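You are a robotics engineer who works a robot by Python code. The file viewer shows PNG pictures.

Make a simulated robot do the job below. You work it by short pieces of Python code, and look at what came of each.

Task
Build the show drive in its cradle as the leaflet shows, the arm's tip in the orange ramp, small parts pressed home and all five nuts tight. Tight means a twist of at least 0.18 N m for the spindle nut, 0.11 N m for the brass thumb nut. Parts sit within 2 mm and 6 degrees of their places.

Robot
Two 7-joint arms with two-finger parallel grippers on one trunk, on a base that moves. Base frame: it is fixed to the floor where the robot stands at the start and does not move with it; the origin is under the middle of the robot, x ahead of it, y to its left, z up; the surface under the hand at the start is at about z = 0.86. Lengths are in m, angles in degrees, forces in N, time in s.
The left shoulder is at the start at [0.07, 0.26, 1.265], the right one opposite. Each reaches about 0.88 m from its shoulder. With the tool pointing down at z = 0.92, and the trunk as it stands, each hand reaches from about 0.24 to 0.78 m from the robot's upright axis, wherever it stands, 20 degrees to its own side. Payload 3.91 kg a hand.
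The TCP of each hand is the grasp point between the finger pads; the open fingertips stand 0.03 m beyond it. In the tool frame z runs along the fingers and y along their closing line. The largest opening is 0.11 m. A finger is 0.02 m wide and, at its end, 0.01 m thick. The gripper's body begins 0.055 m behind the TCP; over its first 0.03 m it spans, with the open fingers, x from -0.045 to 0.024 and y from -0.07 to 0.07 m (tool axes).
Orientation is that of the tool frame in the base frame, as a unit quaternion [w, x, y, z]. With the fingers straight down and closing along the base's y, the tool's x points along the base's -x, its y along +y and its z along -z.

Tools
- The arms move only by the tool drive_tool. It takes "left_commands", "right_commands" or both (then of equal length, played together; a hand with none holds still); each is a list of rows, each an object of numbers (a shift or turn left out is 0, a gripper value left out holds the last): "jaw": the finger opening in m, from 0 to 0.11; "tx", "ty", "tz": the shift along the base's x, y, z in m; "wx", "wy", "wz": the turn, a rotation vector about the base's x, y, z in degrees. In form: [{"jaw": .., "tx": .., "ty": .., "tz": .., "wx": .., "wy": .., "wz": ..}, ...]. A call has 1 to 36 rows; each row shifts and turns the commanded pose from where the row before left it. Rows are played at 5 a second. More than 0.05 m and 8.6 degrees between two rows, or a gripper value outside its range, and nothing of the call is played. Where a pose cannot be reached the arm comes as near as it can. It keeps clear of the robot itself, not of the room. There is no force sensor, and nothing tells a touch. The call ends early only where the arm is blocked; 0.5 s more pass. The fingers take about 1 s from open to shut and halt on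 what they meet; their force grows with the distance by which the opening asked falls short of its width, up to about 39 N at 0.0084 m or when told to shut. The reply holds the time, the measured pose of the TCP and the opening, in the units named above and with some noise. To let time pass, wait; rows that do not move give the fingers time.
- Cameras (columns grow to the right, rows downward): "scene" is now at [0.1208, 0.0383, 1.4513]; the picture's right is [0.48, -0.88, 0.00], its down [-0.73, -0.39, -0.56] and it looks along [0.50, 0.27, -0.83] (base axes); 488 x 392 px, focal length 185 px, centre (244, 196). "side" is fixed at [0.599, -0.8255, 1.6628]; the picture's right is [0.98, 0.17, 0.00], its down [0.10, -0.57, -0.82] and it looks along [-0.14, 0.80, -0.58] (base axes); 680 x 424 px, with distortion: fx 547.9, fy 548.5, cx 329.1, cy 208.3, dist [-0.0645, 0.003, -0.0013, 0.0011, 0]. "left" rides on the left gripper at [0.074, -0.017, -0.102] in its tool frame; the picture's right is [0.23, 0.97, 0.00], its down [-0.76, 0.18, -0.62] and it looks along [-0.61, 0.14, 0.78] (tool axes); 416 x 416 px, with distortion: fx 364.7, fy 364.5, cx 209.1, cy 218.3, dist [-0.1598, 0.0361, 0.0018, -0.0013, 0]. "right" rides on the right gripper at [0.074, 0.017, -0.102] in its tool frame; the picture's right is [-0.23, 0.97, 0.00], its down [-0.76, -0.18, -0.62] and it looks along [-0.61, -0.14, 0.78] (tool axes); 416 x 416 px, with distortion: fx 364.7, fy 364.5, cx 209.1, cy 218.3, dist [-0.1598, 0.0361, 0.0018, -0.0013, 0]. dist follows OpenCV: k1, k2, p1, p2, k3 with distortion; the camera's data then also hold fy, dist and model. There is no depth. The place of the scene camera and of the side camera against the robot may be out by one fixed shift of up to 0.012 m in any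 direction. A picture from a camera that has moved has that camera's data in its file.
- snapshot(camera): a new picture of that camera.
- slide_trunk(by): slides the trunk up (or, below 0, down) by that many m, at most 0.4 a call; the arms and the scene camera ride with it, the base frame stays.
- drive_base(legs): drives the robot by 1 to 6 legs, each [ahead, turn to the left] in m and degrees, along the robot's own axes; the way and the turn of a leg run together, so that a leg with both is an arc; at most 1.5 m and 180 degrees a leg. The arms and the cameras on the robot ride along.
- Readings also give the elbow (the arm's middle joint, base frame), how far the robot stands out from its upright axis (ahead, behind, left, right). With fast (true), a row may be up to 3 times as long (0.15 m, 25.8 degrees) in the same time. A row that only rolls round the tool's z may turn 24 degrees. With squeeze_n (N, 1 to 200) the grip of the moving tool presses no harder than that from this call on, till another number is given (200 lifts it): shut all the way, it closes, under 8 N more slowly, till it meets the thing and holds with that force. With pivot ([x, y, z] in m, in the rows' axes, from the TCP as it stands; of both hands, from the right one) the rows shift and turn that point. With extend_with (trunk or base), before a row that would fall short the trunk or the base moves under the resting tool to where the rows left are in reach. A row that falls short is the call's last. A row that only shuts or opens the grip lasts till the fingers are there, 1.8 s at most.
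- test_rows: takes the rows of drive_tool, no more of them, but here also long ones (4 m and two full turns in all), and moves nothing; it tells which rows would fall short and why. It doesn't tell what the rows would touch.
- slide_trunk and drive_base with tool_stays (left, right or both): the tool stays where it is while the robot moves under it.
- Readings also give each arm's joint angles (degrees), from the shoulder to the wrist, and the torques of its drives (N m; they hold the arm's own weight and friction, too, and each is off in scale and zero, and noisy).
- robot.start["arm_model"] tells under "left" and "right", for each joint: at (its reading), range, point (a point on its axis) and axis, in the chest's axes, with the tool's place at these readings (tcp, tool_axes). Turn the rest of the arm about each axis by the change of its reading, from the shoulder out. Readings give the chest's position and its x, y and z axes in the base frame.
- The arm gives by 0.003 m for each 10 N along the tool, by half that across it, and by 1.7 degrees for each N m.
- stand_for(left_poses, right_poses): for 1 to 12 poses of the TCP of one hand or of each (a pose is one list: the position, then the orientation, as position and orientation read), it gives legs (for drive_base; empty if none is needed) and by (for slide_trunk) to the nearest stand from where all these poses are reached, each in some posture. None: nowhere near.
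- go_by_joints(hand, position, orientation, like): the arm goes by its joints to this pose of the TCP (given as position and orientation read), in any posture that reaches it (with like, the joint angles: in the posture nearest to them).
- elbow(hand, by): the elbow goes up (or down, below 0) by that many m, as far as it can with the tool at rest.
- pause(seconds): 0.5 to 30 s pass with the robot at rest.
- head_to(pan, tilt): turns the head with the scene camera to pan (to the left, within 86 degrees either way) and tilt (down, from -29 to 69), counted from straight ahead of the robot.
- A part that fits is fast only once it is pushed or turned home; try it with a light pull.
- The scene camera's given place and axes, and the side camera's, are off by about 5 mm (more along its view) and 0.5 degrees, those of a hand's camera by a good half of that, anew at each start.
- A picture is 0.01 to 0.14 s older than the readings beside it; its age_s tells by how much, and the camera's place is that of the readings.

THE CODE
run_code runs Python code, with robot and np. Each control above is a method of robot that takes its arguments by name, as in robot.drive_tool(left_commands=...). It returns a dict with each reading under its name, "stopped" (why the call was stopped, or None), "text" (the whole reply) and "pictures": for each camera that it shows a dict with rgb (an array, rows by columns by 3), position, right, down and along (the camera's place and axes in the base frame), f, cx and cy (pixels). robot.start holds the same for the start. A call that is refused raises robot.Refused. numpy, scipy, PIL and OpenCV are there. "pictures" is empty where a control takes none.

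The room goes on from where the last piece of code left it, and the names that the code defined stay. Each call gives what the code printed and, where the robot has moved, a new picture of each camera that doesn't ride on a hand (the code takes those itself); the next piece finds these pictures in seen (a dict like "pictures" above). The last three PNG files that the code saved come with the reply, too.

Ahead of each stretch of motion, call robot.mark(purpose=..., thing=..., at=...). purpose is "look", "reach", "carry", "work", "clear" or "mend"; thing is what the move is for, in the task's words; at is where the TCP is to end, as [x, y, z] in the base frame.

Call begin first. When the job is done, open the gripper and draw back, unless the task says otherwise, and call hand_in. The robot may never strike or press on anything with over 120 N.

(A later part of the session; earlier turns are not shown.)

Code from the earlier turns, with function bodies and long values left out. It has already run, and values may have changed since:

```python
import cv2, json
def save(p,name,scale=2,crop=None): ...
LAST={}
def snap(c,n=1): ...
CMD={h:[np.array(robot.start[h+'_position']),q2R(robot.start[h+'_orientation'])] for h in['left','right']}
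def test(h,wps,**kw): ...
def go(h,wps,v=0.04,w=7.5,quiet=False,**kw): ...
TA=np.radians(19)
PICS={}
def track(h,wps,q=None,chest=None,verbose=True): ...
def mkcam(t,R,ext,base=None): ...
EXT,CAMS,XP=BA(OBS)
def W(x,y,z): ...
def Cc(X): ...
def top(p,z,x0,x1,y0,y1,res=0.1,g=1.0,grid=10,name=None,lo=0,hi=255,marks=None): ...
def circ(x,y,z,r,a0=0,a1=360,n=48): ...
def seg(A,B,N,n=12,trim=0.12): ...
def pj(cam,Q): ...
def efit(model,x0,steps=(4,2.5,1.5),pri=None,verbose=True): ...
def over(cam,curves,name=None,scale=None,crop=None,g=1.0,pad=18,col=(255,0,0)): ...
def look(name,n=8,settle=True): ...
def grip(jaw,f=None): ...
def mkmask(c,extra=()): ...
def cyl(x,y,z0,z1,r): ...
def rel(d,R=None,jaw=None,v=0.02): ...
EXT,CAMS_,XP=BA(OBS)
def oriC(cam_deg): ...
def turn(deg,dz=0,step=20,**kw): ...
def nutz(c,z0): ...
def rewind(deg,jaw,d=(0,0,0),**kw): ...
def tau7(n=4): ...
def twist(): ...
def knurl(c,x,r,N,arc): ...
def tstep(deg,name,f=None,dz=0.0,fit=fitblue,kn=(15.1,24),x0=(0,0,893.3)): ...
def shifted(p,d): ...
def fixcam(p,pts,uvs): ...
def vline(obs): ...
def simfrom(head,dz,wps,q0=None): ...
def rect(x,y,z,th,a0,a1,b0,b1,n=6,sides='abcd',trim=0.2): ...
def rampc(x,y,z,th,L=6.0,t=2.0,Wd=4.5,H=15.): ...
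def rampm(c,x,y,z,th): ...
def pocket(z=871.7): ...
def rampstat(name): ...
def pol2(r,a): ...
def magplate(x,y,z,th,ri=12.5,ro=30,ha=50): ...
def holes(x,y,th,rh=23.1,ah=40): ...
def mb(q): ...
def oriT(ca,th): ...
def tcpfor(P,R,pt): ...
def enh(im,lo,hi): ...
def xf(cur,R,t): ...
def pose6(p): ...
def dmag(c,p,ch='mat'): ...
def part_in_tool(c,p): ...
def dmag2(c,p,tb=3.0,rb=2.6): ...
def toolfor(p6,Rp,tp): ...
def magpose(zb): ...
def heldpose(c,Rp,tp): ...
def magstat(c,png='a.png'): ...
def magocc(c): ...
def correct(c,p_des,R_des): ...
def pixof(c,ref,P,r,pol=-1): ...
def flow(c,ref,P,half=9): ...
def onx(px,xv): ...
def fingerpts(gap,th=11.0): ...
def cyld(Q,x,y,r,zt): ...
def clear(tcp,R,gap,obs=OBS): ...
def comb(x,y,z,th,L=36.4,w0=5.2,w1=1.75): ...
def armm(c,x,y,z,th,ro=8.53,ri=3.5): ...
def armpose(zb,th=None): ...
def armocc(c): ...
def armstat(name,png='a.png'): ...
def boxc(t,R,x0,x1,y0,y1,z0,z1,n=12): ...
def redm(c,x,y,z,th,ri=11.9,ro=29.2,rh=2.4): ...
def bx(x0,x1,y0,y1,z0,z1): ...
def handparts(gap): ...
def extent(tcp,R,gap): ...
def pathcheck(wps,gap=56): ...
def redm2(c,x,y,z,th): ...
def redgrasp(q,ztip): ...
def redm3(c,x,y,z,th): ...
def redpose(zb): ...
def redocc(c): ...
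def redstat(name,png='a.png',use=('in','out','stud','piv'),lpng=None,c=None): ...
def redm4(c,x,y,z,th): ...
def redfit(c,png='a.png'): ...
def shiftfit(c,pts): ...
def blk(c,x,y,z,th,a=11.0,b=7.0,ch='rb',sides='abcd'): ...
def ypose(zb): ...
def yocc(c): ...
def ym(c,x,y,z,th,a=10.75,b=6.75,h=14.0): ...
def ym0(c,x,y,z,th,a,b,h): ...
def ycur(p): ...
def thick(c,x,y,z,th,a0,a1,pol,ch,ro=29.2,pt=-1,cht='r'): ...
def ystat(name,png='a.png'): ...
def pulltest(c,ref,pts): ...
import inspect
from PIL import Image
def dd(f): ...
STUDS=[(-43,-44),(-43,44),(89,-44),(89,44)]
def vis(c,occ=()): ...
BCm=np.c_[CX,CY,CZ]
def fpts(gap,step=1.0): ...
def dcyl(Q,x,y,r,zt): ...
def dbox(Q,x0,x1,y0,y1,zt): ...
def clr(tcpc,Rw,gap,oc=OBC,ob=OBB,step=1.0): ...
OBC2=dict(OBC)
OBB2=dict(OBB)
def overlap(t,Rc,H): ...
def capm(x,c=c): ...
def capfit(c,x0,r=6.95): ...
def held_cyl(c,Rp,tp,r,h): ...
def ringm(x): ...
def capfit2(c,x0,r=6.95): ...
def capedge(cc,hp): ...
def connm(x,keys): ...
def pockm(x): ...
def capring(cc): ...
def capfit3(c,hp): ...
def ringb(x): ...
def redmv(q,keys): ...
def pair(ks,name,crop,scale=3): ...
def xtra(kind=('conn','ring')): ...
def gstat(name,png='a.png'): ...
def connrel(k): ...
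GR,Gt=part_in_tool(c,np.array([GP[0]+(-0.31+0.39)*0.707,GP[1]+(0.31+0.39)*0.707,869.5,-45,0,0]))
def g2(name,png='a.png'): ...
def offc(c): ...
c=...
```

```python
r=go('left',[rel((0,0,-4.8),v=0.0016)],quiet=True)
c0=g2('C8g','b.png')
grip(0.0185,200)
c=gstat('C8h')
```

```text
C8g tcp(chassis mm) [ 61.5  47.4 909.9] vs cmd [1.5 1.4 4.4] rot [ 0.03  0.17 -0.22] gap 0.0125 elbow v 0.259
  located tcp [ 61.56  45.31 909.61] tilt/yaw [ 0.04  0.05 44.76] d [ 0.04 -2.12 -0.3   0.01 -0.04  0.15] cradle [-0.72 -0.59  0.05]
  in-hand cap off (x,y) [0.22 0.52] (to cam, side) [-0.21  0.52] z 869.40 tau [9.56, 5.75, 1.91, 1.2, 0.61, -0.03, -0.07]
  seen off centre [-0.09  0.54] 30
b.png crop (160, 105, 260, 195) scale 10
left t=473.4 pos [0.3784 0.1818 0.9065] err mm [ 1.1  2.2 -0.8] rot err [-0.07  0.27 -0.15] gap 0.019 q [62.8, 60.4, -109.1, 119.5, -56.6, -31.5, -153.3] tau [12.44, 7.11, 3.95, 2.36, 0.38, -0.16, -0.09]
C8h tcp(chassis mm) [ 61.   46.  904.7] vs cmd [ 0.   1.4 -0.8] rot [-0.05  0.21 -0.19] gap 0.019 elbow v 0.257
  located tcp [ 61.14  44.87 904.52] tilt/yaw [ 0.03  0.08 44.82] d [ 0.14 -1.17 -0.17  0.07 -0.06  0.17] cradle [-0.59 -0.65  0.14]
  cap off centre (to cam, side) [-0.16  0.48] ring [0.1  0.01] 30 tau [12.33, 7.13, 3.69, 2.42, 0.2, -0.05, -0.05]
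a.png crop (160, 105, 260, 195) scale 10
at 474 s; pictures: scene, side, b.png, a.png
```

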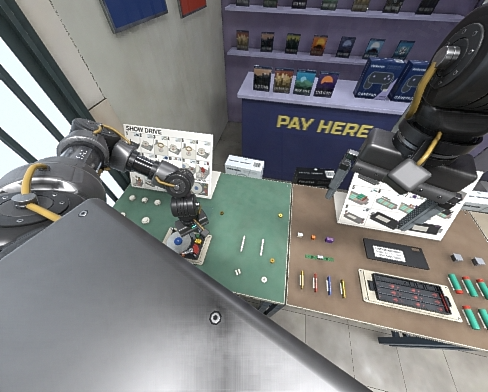

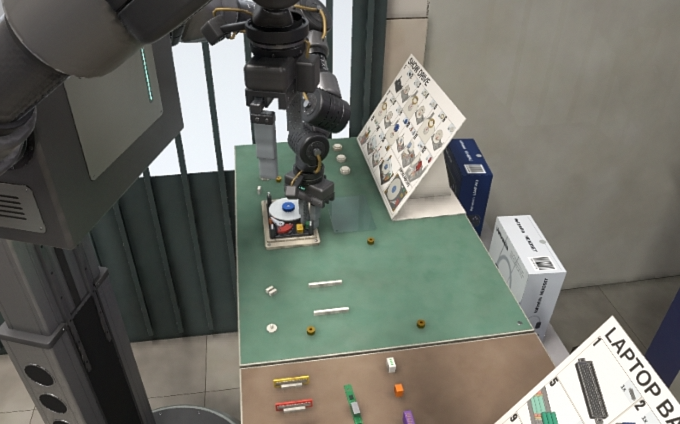

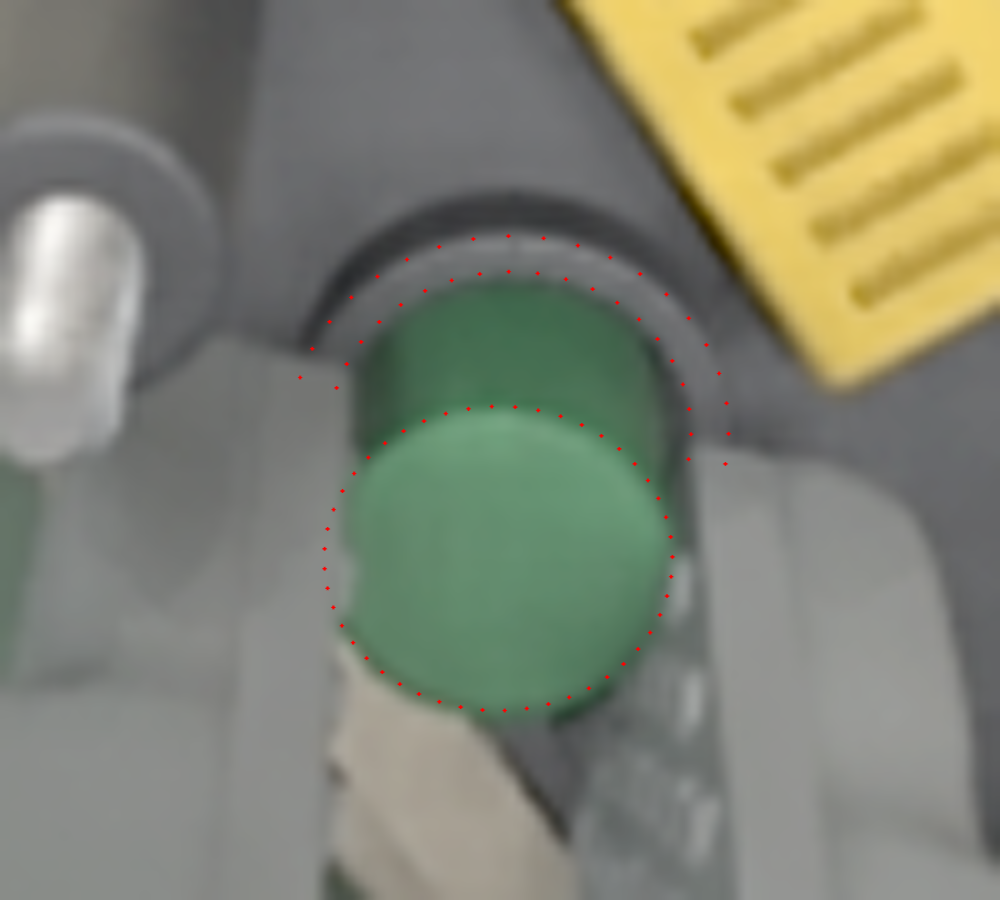

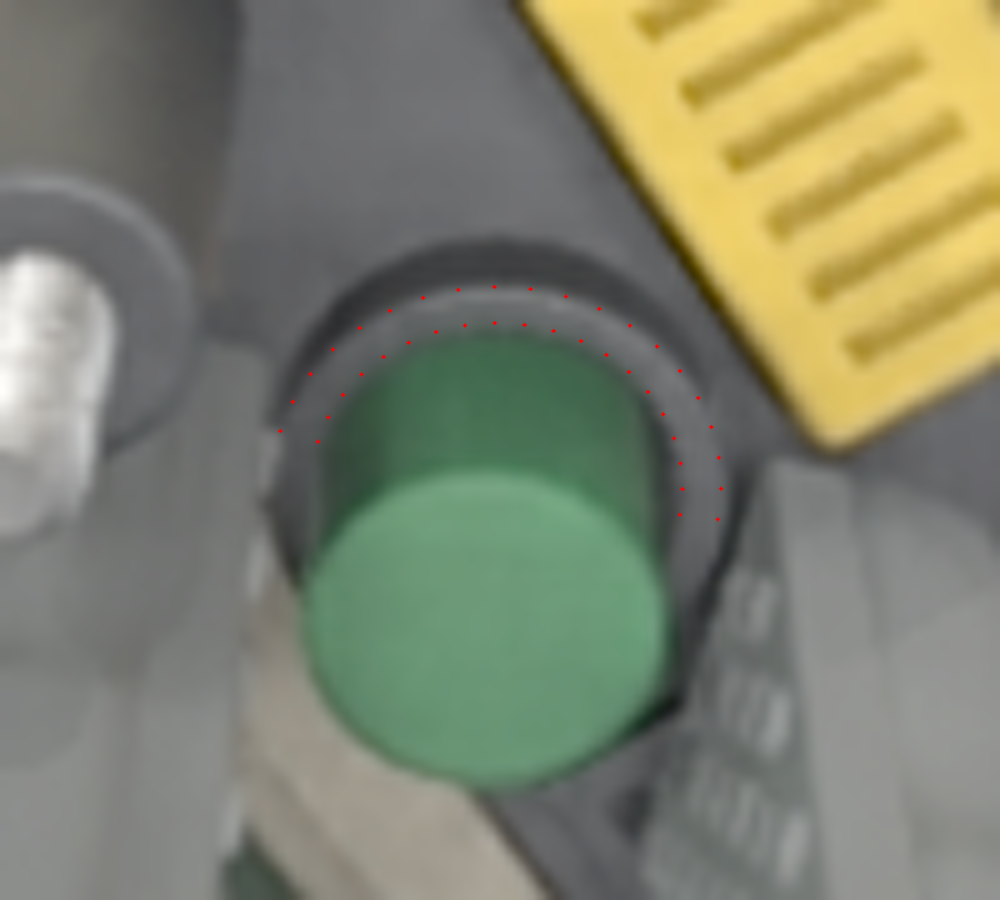

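```python
out=[]
for k,cc in CAMS.items():
    uv=np.array(pj(cc,np.array([(-122,-68,866)],float))).ravel()
    al=np.dot(W(-122,-68,866)-cc['position'],cc['along'])
    if al>0 and -5<uv[0]<421 and -5<uv[1]<300: out.append((k,uv.round(0).tolist()))
print(out); print([k for k in PICS if k not in CAMS])
s=snap('side',8)
print(pj(s,np.array([(-122,-68,866.)])))
save(s,'a.png',14,crop=(235,165,295,215))
for i,(k,uv) in enumerate(out[:2]): top(CAMS[k],866,-160,-85,-105,-30,res=0.1,name='bc'[i]+'.png')
```

```text
[('H1', [279.0, 272.0]), ('T1', [393.0, 269.0]), ('R2a', [392.0, 279.0]), ('R2b', [401.0, 296.0]), ('R2c', [403.0, 295.0]), ('R2d', [404.0, 298.0]), ('R2e', [405.0, 298.0]), ('R2f', [405.0, 294.0]), ('R2g', [406.0, 298.0])]
['C1', 'R1', 'N5c0', 'N5c1', 'N5c2', 'N5d0', 'N5d1', 'N5e0', 'N5e1', 'N5e2', 'N5e3']
[[259.50446419 192.95091474]]
at 474 s; pictures: a.png, b.png, c.png
```

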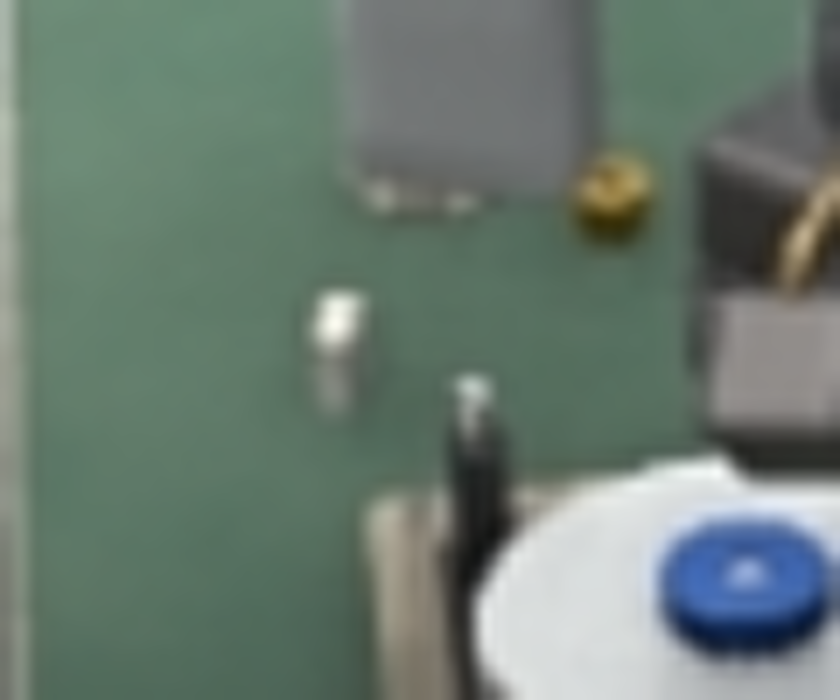

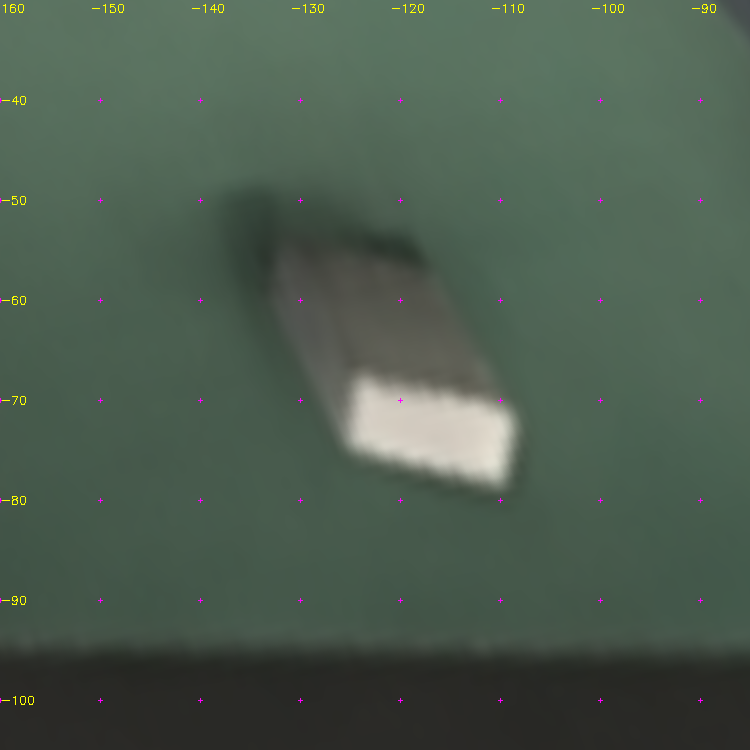

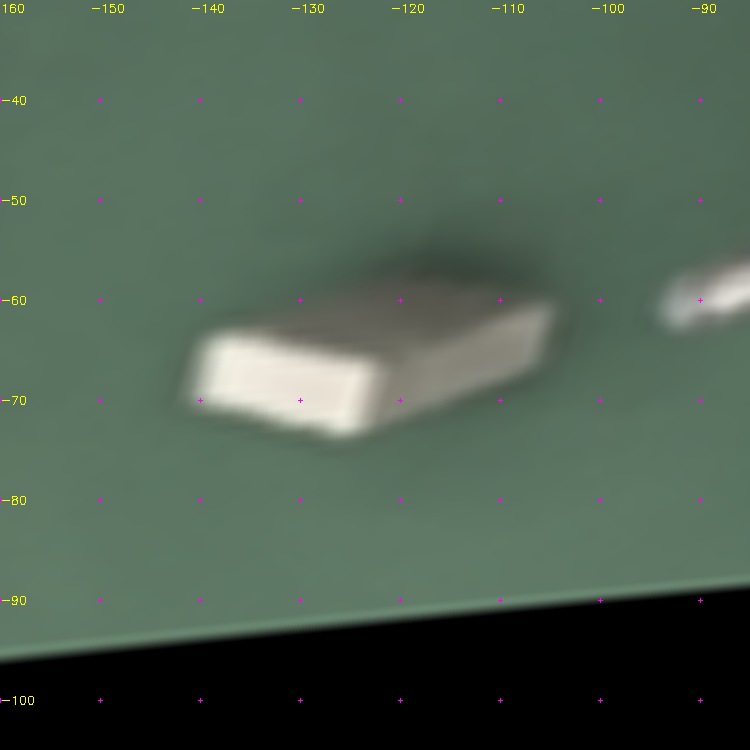

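```python
cH=dict(CAMS['H1']); cT=dict(CAMS['T1'])
for cc in (cH,cT): cc.pop('mask',None); cc.pop('mask2',None)
def fm(x):
    o=[]
    for cc in (cH,cT):
        for cu in rect(x[0],x[1],x[2],x[3],-x[4],x[4],-x[5],x[5],n=6,trim=0.2): o.append((cc,cu,-1,'r'))
    return o
xf_=efit(fm,[-121.5,-66,875,-12,8,3.5],steps=(5,3,2,1.5))
def box(x,y,z0,z1,th,a=8,b=3.5):
    return [cu for z in (z0,z1) for cu in rect(x,y,z,th,-a,a,-b,b,n=6,trim=0)]
over(cH,box(xf_[0],xf_[1],858.3,xf_[2],xf_[3],xf_[4],xf_[5]),'a.png',pad=14)
over(cT,box(xf_[0],xf_[1],858.3,xf_[2],xf_[3],xf_[4],xf_[5]),'b.png',pad=14)
def pkm(x):
    o=[]
    for k in ['U3b','U2b','V2b','U3a','Y2b','U2a']:
        cc=CAMS[k]; cp=Cc(cc['position'])[0]
        for half,z1,sg in (((x[4],x[5]),x[2],1),((x[4]+x[6],x[5]+x[6]),x[2],-1)):
            for cu in rect(x[0],x[1],z1,x[3],-half[0],half[0],-half[1],half[1],n=6,trim=0.2):
                mid=cu[0].mean(0); n=mid[:2]-np.array(x[:2]); n=n/np.linalg.norm(n)
                f=n@(cp[:2]-mid[:2])/(cp[2]-mid[2])
                if sg==1 and f<-0.2: o.append((cc,cu,1,'g'))
                if sg==-1 and f>0.2: o.append((cc,cu,-1,'g'))
    return o
x0=np.array([40.1,42,871.7,0,8.5,4.1,1.9])
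sel=pkm(x0); print(len(sel))
try:
    xk=efit(pkm,x0,steps=(1.3,1.1,1.0),pri=lambda x:np.array([x[3]/0.2]))
except Exception as e: print(e)
```

```text
fit [-121.35  -64.74  874.09  -11.39    7.87    3.57] sd [0.07 0.09 0.08 1.13 0.07 0.07] n [6, 6, 6, 6, 6, 6, 6, 6] med px [0.09, 0.1, 0.01, 0.12, 0.09, 0.06, 0.11, 0.09]
a.png crop (256, 244, 307, 296) scale 14
b.png crop (367, 244, 411, 295) scale 14
13
fit [ 39.89  42.11 870.3   -0.07   9.25   4.71   0.61] sd [0.06 0.05 0.35 0.18 0.15 0.15 0.27] n [6, 6, 6, 6, 6, 6, 6, 6, 6, 6, 6, 6, 6] med px [0.2, 0.1, 0.0, 0.05, 0.1, 0.06, 0.08, 0.05, 0.1, 0.11, 0.1, 0.1, 0.1]
at 474 s; pictures: a.png, b.png
```

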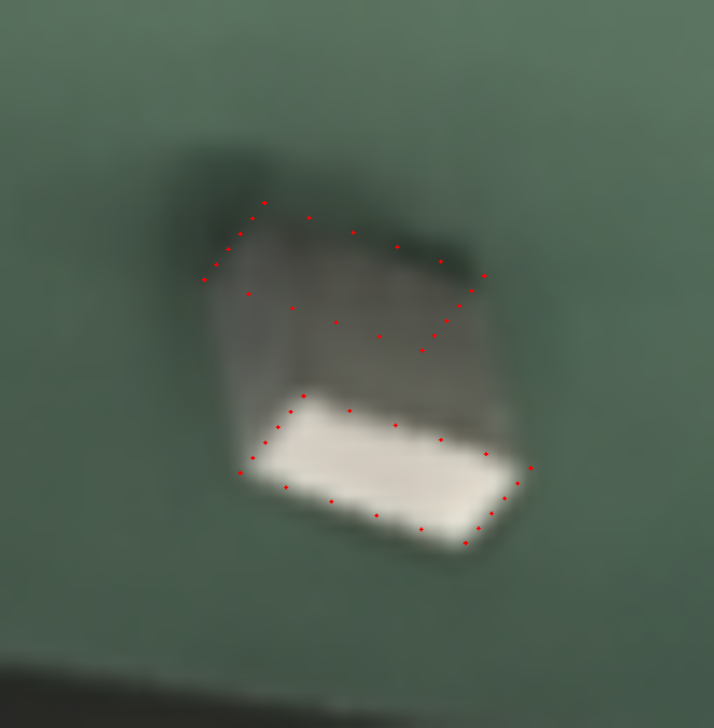

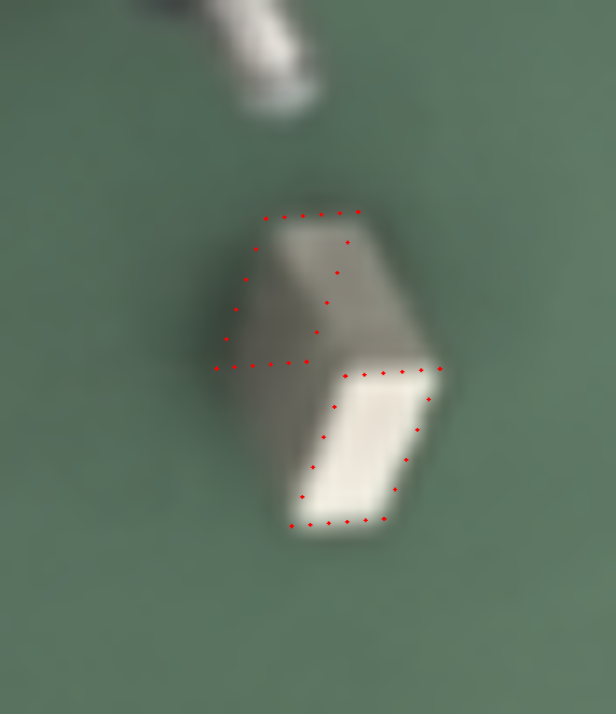

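```python
cc=CAMS['C2a']; mkmask(cc)
xp=efit(lambda y:[(CAMS[k],circ(y[0],y[1],885.4,y[2],a0,a1,24),-1,'g') for k,a0,a1 in (('C2a',-40,40),('C2a',150,260),('U3a',40,140),('C8a',-30,25))],[0,0,47.6],steps=(2.5,1.5,1.2))
OBC2['cap']=(65.25,41.45,7.0,884.8); OBC2['platter']=(xp[0],xp[1],xp[2]+0.1,885.4); OBC2['ring']=(65,41,9.3,874.2); OBB2['conn']=(64,86,13,27,883.3)
def fgrip(lean,x0,z0,ca=0):
    Rw=oriT(ca,lean if ca==0 else -lean); Rc=BCm.T@Rw
    sx=-10 if ca==0 else 10
    return np.array([x0,42,z0])-Rc@np.array([sx,0,30.8]),Rw
for lean,x0,z0 in [(25,45,879.5),(27,45.3,879),(28,45.6,878.7),(30,46,878.5)]:
    t,Rw=fgrip(lean,x0,z0); Rc=BCm.T@Rw
    tt=t+Rc[:,2]*0.8
    print(lean,x0,z0,t.round(1),'overlap',overlap(tt,Rc,15),{k:v for k,v in clr(tt,Rw,10.0,OBC2,OBB2).items() if v<4},{k:v for k,v in clr(tt,Rw,6.5,OBC2,OBB2).items() if v<4})
def simview(t,Rw,gap,name):
    cam=mkcam(W(*t),Rw,EXT); im=np.full((416,416,3),70,np.uint8)
    def poly(Q,col): cv2.fillConvexPoly(im,cv2.convexHull(np.round(pj(cam,Q)).astype(np.int32)),col)
    def ln(Q,col): cv2.polylines(im,[np.round(pj(cam,Q)).astype(np.int32)],True,col,1)
    ln(np.array([[29.7,36,871.7],[50.4,36,871.7],[50.4,48,871.7],[29.7,48,871.7]]),(255,255,0))
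    ln(np.array([[-50,-51,870.7],[96,-51,870.7],[96,51,870.7],[-50,51,870.7]]),(255,200,150))
    poly(cyl(65,41,869.4,884.5,7),(0,160,60)); 
    poly(np.array([[x,y,z] for x in(32,48) for y in(38.5,45.5) for z in(869.4,884.4)]),(255,255,255))
    poly(cyl(0,0,873,885.4,47.5),(170,170,170))
    for x,y in STUDS: poly(cyl(x,y,869,908,3),(20,20,20))
    Rc=BCm.T@Rw
    for s in(-1,1):
        Q=np.array([[sx,s*(gap/2+dy),z] for sx in(-10,10) for dy,z in((0,30),(11,30),(16,0),(0,-25),(20,-25))])
        poly(Q@Rc.T+t,(110,120,130))
    cv2.fillPoly(im,[np.array([(0,244),(200,269),(416,304),(416,416),(0,416)])],(0,0,0))
    return im
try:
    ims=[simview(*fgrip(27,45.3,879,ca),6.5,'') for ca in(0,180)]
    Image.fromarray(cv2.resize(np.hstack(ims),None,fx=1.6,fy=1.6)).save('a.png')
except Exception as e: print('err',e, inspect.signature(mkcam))
```

```text
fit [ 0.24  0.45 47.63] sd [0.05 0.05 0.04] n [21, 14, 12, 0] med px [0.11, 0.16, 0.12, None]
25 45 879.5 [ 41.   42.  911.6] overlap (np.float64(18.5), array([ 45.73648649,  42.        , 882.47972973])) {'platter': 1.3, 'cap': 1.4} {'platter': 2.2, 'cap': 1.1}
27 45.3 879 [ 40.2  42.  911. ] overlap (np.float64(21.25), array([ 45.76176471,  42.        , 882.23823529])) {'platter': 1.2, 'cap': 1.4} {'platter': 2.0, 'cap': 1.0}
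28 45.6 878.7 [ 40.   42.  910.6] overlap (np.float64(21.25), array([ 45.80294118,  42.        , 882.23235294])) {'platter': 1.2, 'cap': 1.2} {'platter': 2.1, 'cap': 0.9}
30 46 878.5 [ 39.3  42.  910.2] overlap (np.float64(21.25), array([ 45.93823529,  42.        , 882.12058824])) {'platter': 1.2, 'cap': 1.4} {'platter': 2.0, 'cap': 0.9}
at 474 s; pictures: a.png
```

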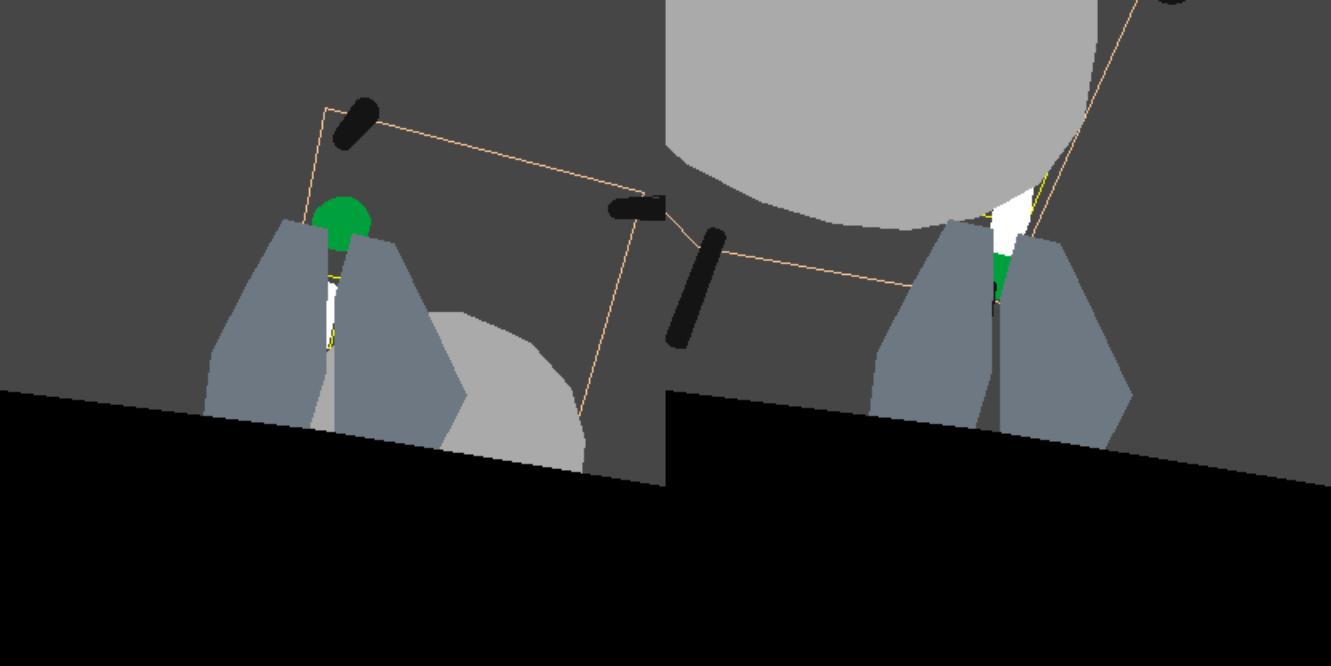

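```python
LEAN=27
FT=np.array([10,0,30.8])   # low corner of the fingers in tool axes
def fpose(x,y,zb,yaw):
    R=oriT(180+yaw,-LEAN); e=np.array([np.cos(np.radians(yaw)),np.sin(np.radians(yaw))])
    return tcpfor((x+5.3*e[0],y+5.3*e[1],zb+9.7),R,FT),R
pf,Rf=fpose(-121.4,-64.7,858.3,-11.4); pp,Rp_=fpose(40,42,869.4,0)
print(Cc(pf),Cc(pp),(BCm.T@Rf)[:,2])
p0=CMD['left'][0].copy()
wps=[(p0+[0,0,0.042],CMD['left'][1],None,0.02),(W(-20,-10,949),oriC(50),0.022,0.03),(W(-105,-55,945),oriT(140,-12),0.022,0.03),(pf+[0,0,0.028],Rf,0.022,0.03),(pf,Rf,0.016,0.012)]
track('left',wps); print(test('left',wps)['text'][:200]); print(pathcheck(wps,22))
wps2=wps+[(pf+[0,0,0.04],Rf,None,0.02),(W(-60,-20,948),Rp_,None,0.03),(pp+[0,0,0.025],Rp_,None,0.03),(pp,Rp_,None,0.01)]
track('left',wps2)
```

```text
[[-121.17732371  -64.74489942  899.98290594]] [[ 40.22715785  42.         911.08290594]] [ 0.4450338  -0.08973455 -0.89100652]
Traceback (most recent call last):
  File "code270", line 10, in <module>
    track('left',wps); print(test('left',wps)['text'][:200]); print(pathcheck(wps,22))
    ~~~~~^^^^^^^^^^^^
  File "code15", line 12, in track
    mv=max(mv,uv(fk(h,q,chest,True)[2][3])[0][1])
              ~~^^^^^^^^^^^^^^^^^^^^^^^^^^
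TypeError: 'list' object is not callable
at 474 s; pictures: none, as the robot has not moved
```

```python
import types,gc
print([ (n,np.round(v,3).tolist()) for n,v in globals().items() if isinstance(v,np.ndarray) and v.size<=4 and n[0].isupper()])
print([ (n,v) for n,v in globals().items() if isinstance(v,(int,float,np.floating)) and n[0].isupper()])
print([o for o in gc.get_objects() if isinstance(o,types.FunctionType) and o.__name__ in('uv','vis')])
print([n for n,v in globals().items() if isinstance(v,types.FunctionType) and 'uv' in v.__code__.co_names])
print(LAST['left_elbow'])
FUNCS={n:v for n,v in globals().items() if isinstance(v,types.FunctionType)}
used=set(n for f in FUNCS.values() for n in f.__code__.co_names)
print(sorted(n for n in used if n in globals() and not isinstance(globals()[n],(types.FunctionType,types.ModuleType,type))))
```

```text
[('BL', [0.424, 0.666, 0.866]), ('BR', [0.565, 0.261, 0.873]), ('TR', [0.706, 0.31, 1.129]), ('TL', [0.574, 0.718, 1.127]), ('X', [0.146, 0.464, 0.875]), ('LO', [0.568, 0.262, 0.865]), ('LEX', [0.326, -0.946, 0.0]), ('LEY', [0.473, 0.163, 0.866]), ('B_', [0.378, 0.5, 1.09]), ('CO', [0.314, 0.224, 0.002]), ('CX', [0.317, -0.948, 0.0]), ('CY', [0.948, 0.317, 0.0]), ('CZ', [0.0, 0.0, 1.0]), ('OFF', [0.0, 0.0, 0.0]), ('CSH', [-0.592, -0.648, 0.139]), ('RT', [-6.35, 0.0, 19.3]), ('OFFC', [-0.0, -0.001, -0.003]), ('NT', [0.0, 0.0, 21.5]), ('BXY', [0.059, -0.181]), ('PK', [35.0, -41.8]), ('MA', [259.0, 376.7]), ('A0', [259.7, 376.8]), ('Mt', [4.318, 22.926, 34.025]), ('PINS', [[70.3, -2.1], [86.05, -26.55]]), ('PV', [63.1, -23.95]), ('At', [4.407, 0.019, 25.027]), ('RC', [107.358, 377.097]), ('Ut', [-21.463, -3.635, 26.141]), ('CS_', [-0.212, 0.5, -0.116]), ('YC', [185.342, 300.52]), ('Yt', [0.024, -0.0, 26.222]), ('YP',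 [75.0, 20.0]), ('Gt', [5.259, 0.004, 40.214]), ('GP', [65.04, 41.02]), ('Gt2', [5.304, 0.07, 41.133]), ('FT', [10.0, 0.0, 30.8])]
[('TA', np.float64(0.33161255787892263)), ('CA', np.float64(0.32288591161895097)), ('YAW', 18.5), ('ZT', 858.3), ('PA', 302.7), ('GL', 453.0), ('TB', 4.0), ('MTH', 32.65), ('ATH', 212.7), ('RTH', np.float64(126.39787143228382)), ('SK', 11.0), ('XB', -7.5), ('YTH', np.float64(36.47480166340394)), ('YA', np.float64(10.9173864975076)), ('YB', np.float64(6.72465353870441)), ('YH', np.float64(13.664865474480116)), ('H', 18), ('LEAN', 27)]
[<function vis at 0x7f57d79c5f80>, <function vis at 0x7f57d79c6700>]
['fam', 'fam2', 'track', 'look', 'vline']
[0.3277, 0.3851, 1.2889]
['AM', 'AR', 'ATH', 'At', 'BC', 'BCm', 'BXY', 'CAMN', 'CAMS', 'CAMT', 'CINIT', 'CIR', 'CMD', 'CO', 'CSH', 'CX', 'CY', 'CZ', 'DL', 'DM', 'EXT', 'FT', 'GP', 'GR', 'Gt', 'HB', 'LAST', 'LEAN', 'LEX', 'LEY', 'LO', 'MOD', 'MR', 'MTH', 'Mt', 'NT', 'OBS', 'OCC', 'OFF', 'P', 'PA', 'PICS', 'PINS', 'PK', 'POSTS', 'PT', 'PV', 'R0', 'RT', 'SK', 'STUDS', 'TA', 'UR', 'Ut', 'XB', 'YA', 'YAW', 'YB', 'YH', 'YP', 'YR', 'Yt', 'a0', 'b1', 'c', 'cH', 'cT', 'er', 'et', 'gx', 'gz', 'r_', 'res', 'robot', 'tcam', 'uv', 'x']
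at 474 s; pictures: none, as the robot has not moved
```

```python
def uv(Pn):
    Pn=np.atleast_2d(np.array(Pn,float)); cs_,sn_=np.cos(TA),np.sin(TA)
    return np.c_[Pn[:,0]*cs_+Pn[:,1]*sn_,-Pn[:,0]*sn_+Pn[:,1]*cs_,Pn[:,2]]
print(uv(LAST['left_elbow']))
FUNCS={n:v for n,v in globals().items() if isinstance(v,types.FunctionType) and len(n)>1 and n not in('cc',)}
def restore():
    for n,v in FUNCS.items():
        if not callable(globals().get(n)): globals()[n]=v; print('restored',n)
print(sorted(FUNCS))
track('left',wps); print(test('left',wps)['text'][:200]); print(pathcheck(wps,22))
wps2=wps+[(pf+[0,0,0.04],Rf,None,0.02),(W(-60,-20,948),Rp_,None,0.03),(pp+[0,0,0.025],Rp_,None,0.03),(pp,Rp_,None,0.01)]
track('left',wps2)
```

```text
[[0.43522273 0.25743052 1.2889    ]]
['BA', 'CR', 'Cc', 'KD', 'R2q', 'WW', 'addc', 'addo', 'allik', 'armm', 'armocc', 'armpose', 'armstat', 'at', 'blk', 'box', 'boxc', 'bx', 'cal', 'camang', 'capedge', 'capfit', 'capfit2', 'capfit3', 'capm', 'capring', 'chan', 'chestf', 'circ', 'clear', 'clr', 'cmodel', 'comb', 'connm', 'connrel', 'correct', 'cyl', 'cyld', 'dbox', 'dcyl', 'dd', 'dmag', 'dmag2', 'efit', 'enh', 'extent', 'fakecam', 'fam', 'fam2', 'fgrip', 'findedges', 'fingermask', 'fingerpts', 'fitblue', 'fitplat', 'fitplat2', 'fitplatT', 'fitring', 'fixcam', 'fk', 'flow', 'fm', 'fpose', 'fpts', 'fullmodel', 'g2', 'gam', 'gaussian_filter1d', 'go', 'grip', 'gstat', 'handparts', 'held', 'held_cyl', 'heldpose', 'hit', 'holes', 'ik', 'intool', 'ix', 'knurl', 'least_squares', 'lf2px', 'loc', 'look', 'magm', 'magocc', 'magplate', 'magpose', 'magstat', 'map_coordinates', 'marg', 'mb', 'mkcam', 'mkmask', 'mkrows', 'moved', 'nutm', 'nutstat', 'nutz', 'offc', 'onx', 'onz', 'ori', 'oriC', 'oriN', 'oriT', 'ortho', 'over', 'overlap', 'pair', 'part_in_tool',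 'pathcheck', 'pixof', 'pj', 'pkm', 'plane', 'platocc', 'platstat', 'play', 'pocket', 'pockm', 'pol2', 'pose6', 'prior', 'proj', 'pulltest', 'q2R', 'rampc', 'rampm', 'rampstat', 'ray', 'reachmap', 'rect', 'redfit', 'redgrasp', 'redm', 'redm2', 'redm3', 'redm4', 'redmv', 'redocc', 'redpose', 'redstat', 'rel', 'relt', 'rewind', 'ringb', 'ringm', 'ringrest', 'ringstat', 'rodr', 'save', 'seenby', 'seg', 'setoff', 'shift', 'shifted', 'shiftfit', 'simfrom', 'simview', 'snap', 'status', 'sync', 'tau7', 'tcirc', 'tcp_from_cam', 'tcpfor', 'test', 'thick', 'tiltfit', 'toolfor', 'top', 'track', 'tri', 'tri2', 'trunk', 'tstep', 'turn', 'twist', 'upd', 'uv', 'vis', 'vline', 'withmask', 'xf', 'xtra', 'xy', 'ycur', 'ym', 'ym0', 'yocc', 'ypose', 'ystat']
[0.41526469 0.04698458 0.94928302] True [  68.   62. -108.  127.  -64.  -30. -146.] max elbow v 0.26385120869897727
[0.36042447 0.12979153 0.9508    ] True [  61.   79. -110.  132.  -54.  -34.  -67.] max elbow v 0.3403566435933423
[0.31616794 0.21518099 0.9468    ] True [  57.   95. -114.  122.  -38.  -12.   -5.] max elbow v 0.3882384342256526
[0.30656459 0.23144274 0.92978291] True [  53.   97. -124.  111.  -16.   11.   10.] max elbow v 0.39263703667272143
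[0.30656459 0.23144274 0.90178291] True [  52.   92. -128.  106.   -9.   12.   11.] max elbow v 0.3843947475650626
every row is in reach
every row is in reach
{'leaflet': (162.6, 'fingers'), 'glass': (350.1, 'housing')}
162.6
[0.41526469 0.04698458 0.94928302] True [  68.   62. -108.  127.  -64.  -30. -146.] max elbow v 0.26385120869897727
[0.36042447 0.12979153 0.9508    ] True [  61.   79. -110.  132.  -54.  -34.  -67.] max elbow v 0.3403566435933423
[0.31616794 0.21518099 0.9468    ] True [  57.   95. -114.  122.  -38.  -12.   -5.] max elbow v 0.3882384342256526
[0.30656459 0.23144274 0.92978291] True [  53.   97. -124.  111.  -16.   11.   10.] max elbow v 0.39263703667272143
[0.30656459 0.23144274 0.90178291] True [  52.   92. -128.  106.   -9.   12.   11.] max elbow v 0.3843947475650626
[0.30656459 0.23144274 0.94178291] True [  55.   99. -123.  112.  -19.   11.   10.] max elbow v 0.3956415945173817
[0.35077391 0.16987728 0.9498    ] True [  59.   96. -120.  119.  -18.    2.   27.] max elbow v 0.3942814235983723
[0.41189692 0.06911289 0.93788291] True [  63.   80. -116.  119.  -22.   -8.   42.] max elbow v 0.38376337319756604
[0.41189692 0.06911289 0.91288291] True [  60.   77. -118.  115.  -18.   -7.   40.] max elbow v 0.33765343339065923
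at 474 s; pictures: scene, side
```

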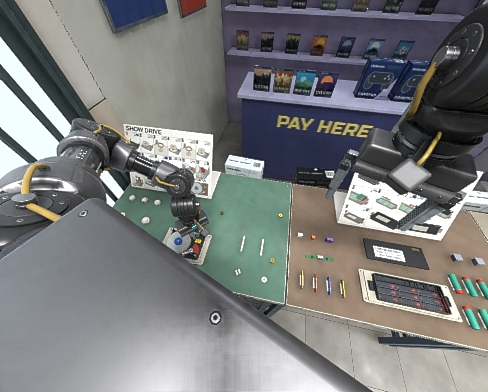

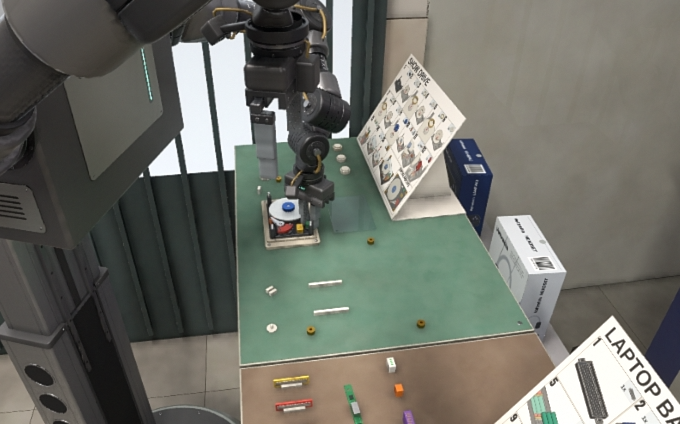

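```python
robot.mark(purpose='clear',thing='green cap',at=[float(v) for v in wps[0][0]])
r=go('left',wps[:1],quiet=True)
robot.mark(purpose='reach',thing='white filter',at=[float(v) for v in pf])
r=go('left',wps[1:4],w=8.4)
c=look('F1a'); mkmask(c)
def filtm(c,x,H=15.0,a=7.95,b=3.5,base=True):
    o=[(c,cu,-1,'r') for cu in rect(x[0],x[1],x[2]+H,x[3],-a,a,-b,b,n=6,trim=0.2)]
    return o
xq=efit(lambda y:filtm(c,[y[0],y[1],858.5,y[2]]),[-121.4,-64.7,-11.4],steps=(7,4,2,1.5))
over(c,box(xq[0],xq[1],858.5,873.5,xq[2]),'a.png',pad=25); save(c,'b.png',2)
```

```text
left t=481.0 pos [0.2156 0.3192 0.9272] err mm [ 1.1  0.6 -2.6] rot err [ 0.31 -0.42  0.09] gap 0.0229 q [52.1, 96.4, -123.6, 110.2, -14.2, 10.9, 10.1] tau [0.67, 12.38, 1.34, 1.03, 0.17, 0.31, -0.11]
F1a tcp(chassis mm) [-121.7  -63.9  925.5] vs cmd [ 0.7  0.8 -2.4] rot [ 0.38 -0.47 -0.05] gap 0.0229 elbow v 0.38996623849033385
fit [-121.05  -65.9   -12.33] sd [0.07 0.05 0.71] n [6, 6, 4, 6] med px [0.13, 0.12, 0.57, 0.26]
a.png crop (176, 34, 253, 138) scale 9.615
at 481 s; pictures: scene, side, a.png, b.png
```

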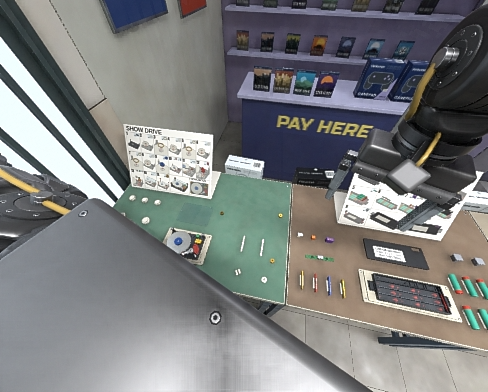

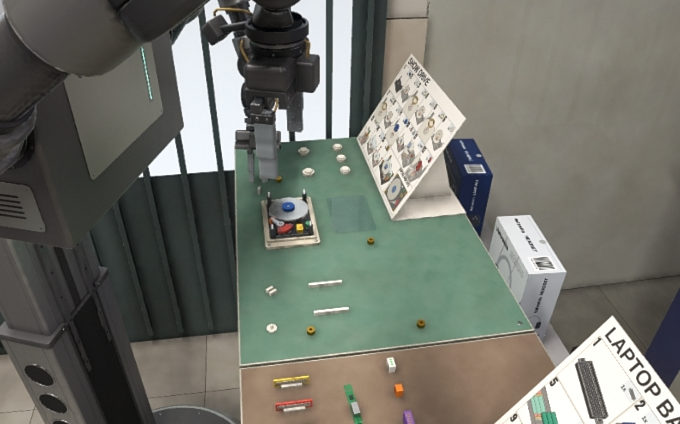

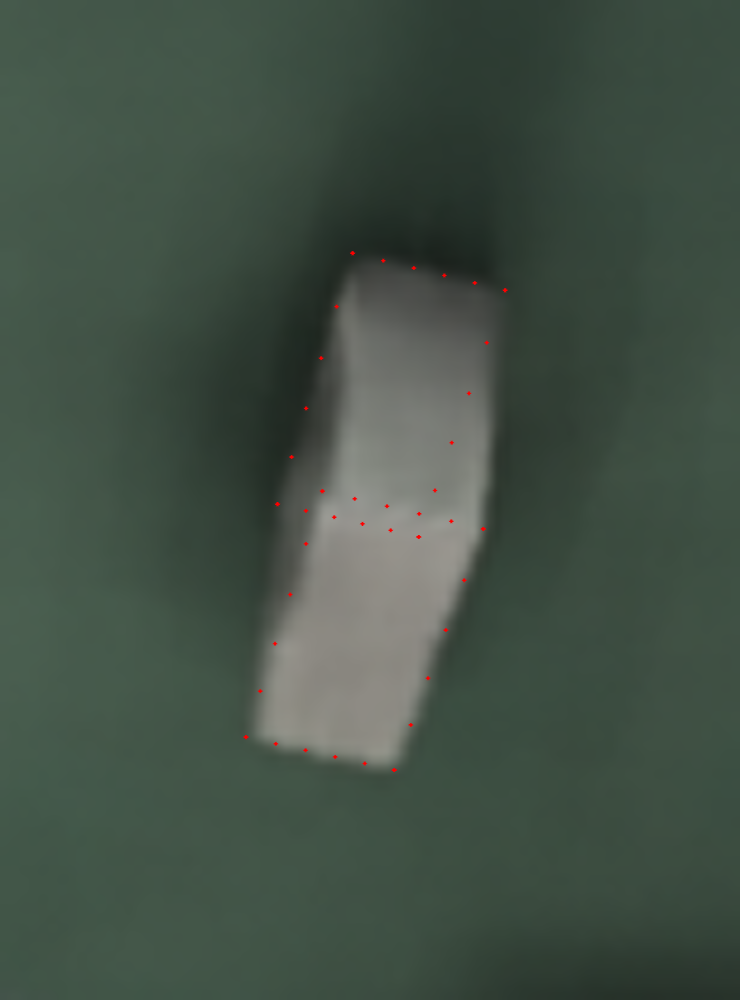

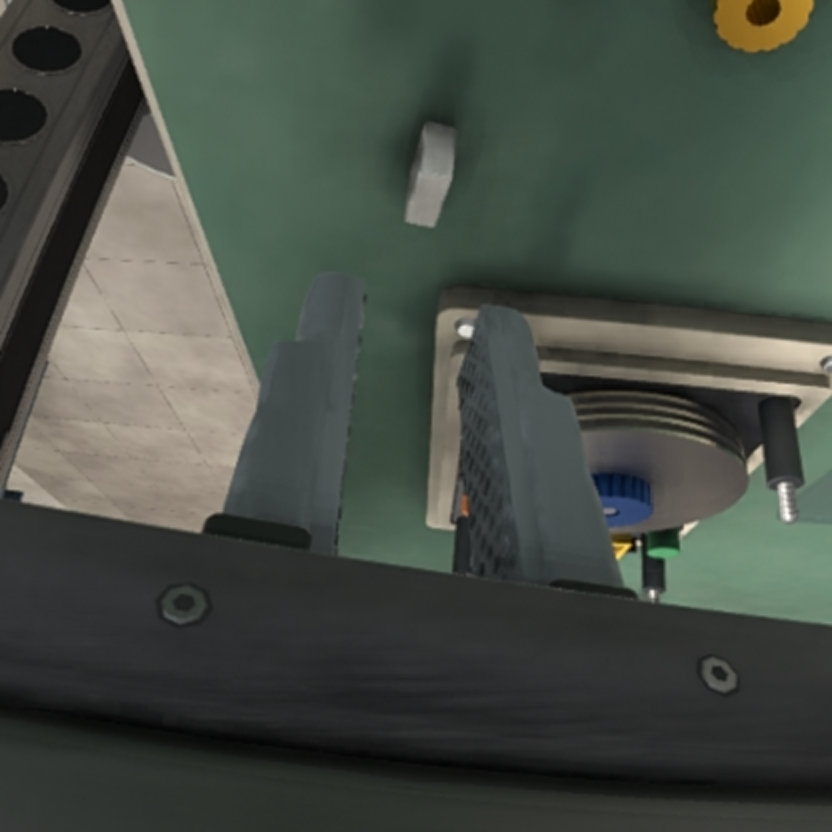

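```python
tg,Rg=fpose(xq[0],xq[1],858.5,-11.9)
p_,R_=correct(c,tg,Rg)
d=(Cc(p_)-Cc(CMD['left'][0]))[0]; print('move',d)
assert np.hypot(d[0],d[1])<5 and -29<d[2]<-22
r=go('left',[(p_+[0,0,0.010],R_,0.017,0.015),(p_,R_,0.015,0.010)])
c=look('F1b'); mkmask(c)
def fsil(c,p6,H=14.8,a=7.95,b=3.5,full=True):
    R,t=pose6(p6)
    L=[(seg((-a,-b,0),(-a,b,0),(-1,0,-0.0),n=6,trim=0.2),-1),
       (seg((-a,b,0),(-a,b,H),(0,1,0),n=8,trim=0.12),-1),
       (seg((-a,b,H),(a,b,H),(0,1,0),n=8,trim=0.12),-1),
       (seg((a,-b,H),(a,b,H),(1,0,0),n=6,trim=0.2),-1),
       (seg((-a,-b,H),(a,-b,H),(0,-1,0),n=8,trim=0.12),-1),
       (seg((-a,-b,0),(-a,-b,H),(0,-1,0),n=8,trim=0.12),-1)]
    return [(c,xf(cu,R,t),pl,'r') for cu,pl in L]
y=efit(lambda y:fsil(c,np.array([y[0],y[1],858.5,y[2],0,0])),[xq[0],xq[1],-11.9],steps=(7,4,2,1.5))
print('in tool',part_in_tool(c,np.array([y[0],y[1],858.5,y[2],0,0]))[1],'wanted',Rg.T@(W(xq[0],xq[1],858.5)-tg)*1000)
over(c,box(y[0],y[1],858.5,873.3,y[2]),'a.png',pad=35)
```

```text
move [  0.85544048  -2.06710071 -25.35859269]
left t=482.7 pos [0.2146 0.3178 0.9015] err mm [ 1.8  0.6 -2.9] rot err [ 0.14 -0.04  0.08] gap 0.0204 q [50.0, 91.6, -126.2, 106.1, -9.6, 12.1, 11.0] tau [0.39, 12.78, 0.45, 0.77, 0.28, 0.45, -0.03]
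F1b tcp(chassis mm) [-120.7  -65.   899.8] vs cmd [ 1.6  0.9 -2.9] rot [ 0.21 -0.08 -0.01] gap 0.0148 elbow v 0.38236665520869967
fit [-121.27  -65.47  -11.57] sd [0.08 0.04 0.35] n [6, 8, 8, 6, 6, 6] med px [0.21, 0.14, 0.15, 0.3, 1.0, 0.8]
in tool [19.22021821 -0.25357848 36.51869754] wanted [19.12604243  0.         37.03661364]
a.png crop (165, 67, 264, 194) scale 7.874
at 483 s; pictures: scene, side, a.png
```

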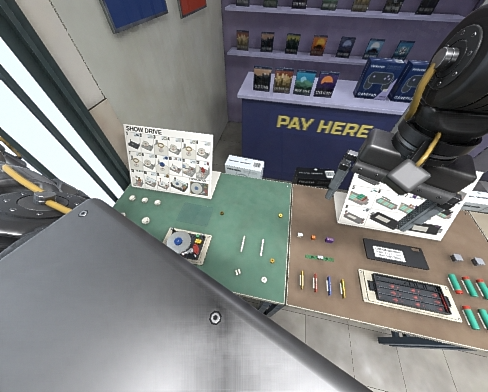

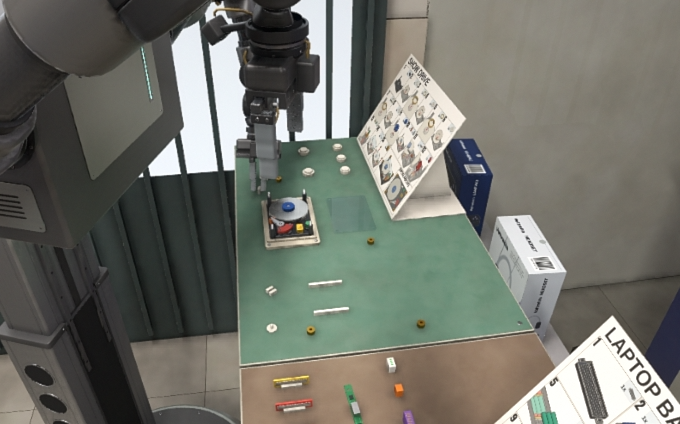

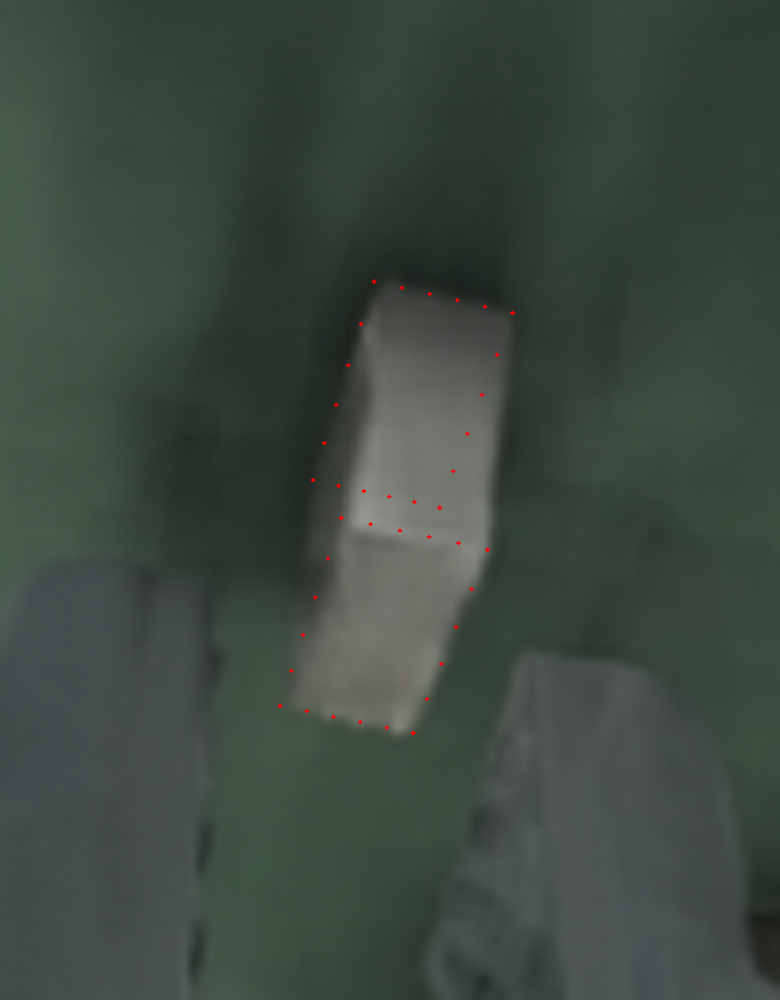

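```python
grip(0.0,18)
c=look('F1c'); mkmask(c)
y=efit(lambda y:fsil(c,np.array([y[0],y[1],858.5,y[2],0,0])),[y[0],y[1],-11.6],steps=(4,2,1.5))
FR,Ft=part_in_tool(c,np.array([y[0],y[1],858.5,y[2],0,0])); print('in tool',Ft); print(FR.round(3))
over(c,box(y[0],y[1],858.5,873.3,y[2]),'a.png',pad=35,g=0.7)
```

```text
left t=484.5 pos [0.2145 0.3183 0.9012] err mm [ 1.7  1.1 -3.2] rot err [ 0.26 -0.45  0.1 ] gap 0.0062 q [49.8, 91.7, -126.3, 106.2, -9.0, 12.0, 10.8] tau [1.09, 12.94, 0.6, 0.6, 0.13, 0.18, 0.01]
F1c tcp(chassis mm) [-121.3  -65.3  900. ] vs cmd [ 1.1  1.4 -2.6] rot [ 0.31 -0.45 -0.04] gap 0.0063 elbow v 0.38236665520869967
fit [-121.17  -64.68   -5.42] sd [0.09 0.24 1.92] n [6, 8, 2, 2, 2, 3] med px [0.14, 0.15, 0.24, 0.78, 0.78, 0.69]
in tool [18.89616778  0.63348149 36.98509544]
[[-0.885  0.1   -0.455]
 [ 0.113  0.994 -0.001]
 [ 0.452 -0.052 -0.891]]
a.png crop (169, 68, 264, 195) scale 7.874
at 485 s; pictures: scene, side, a.png
```

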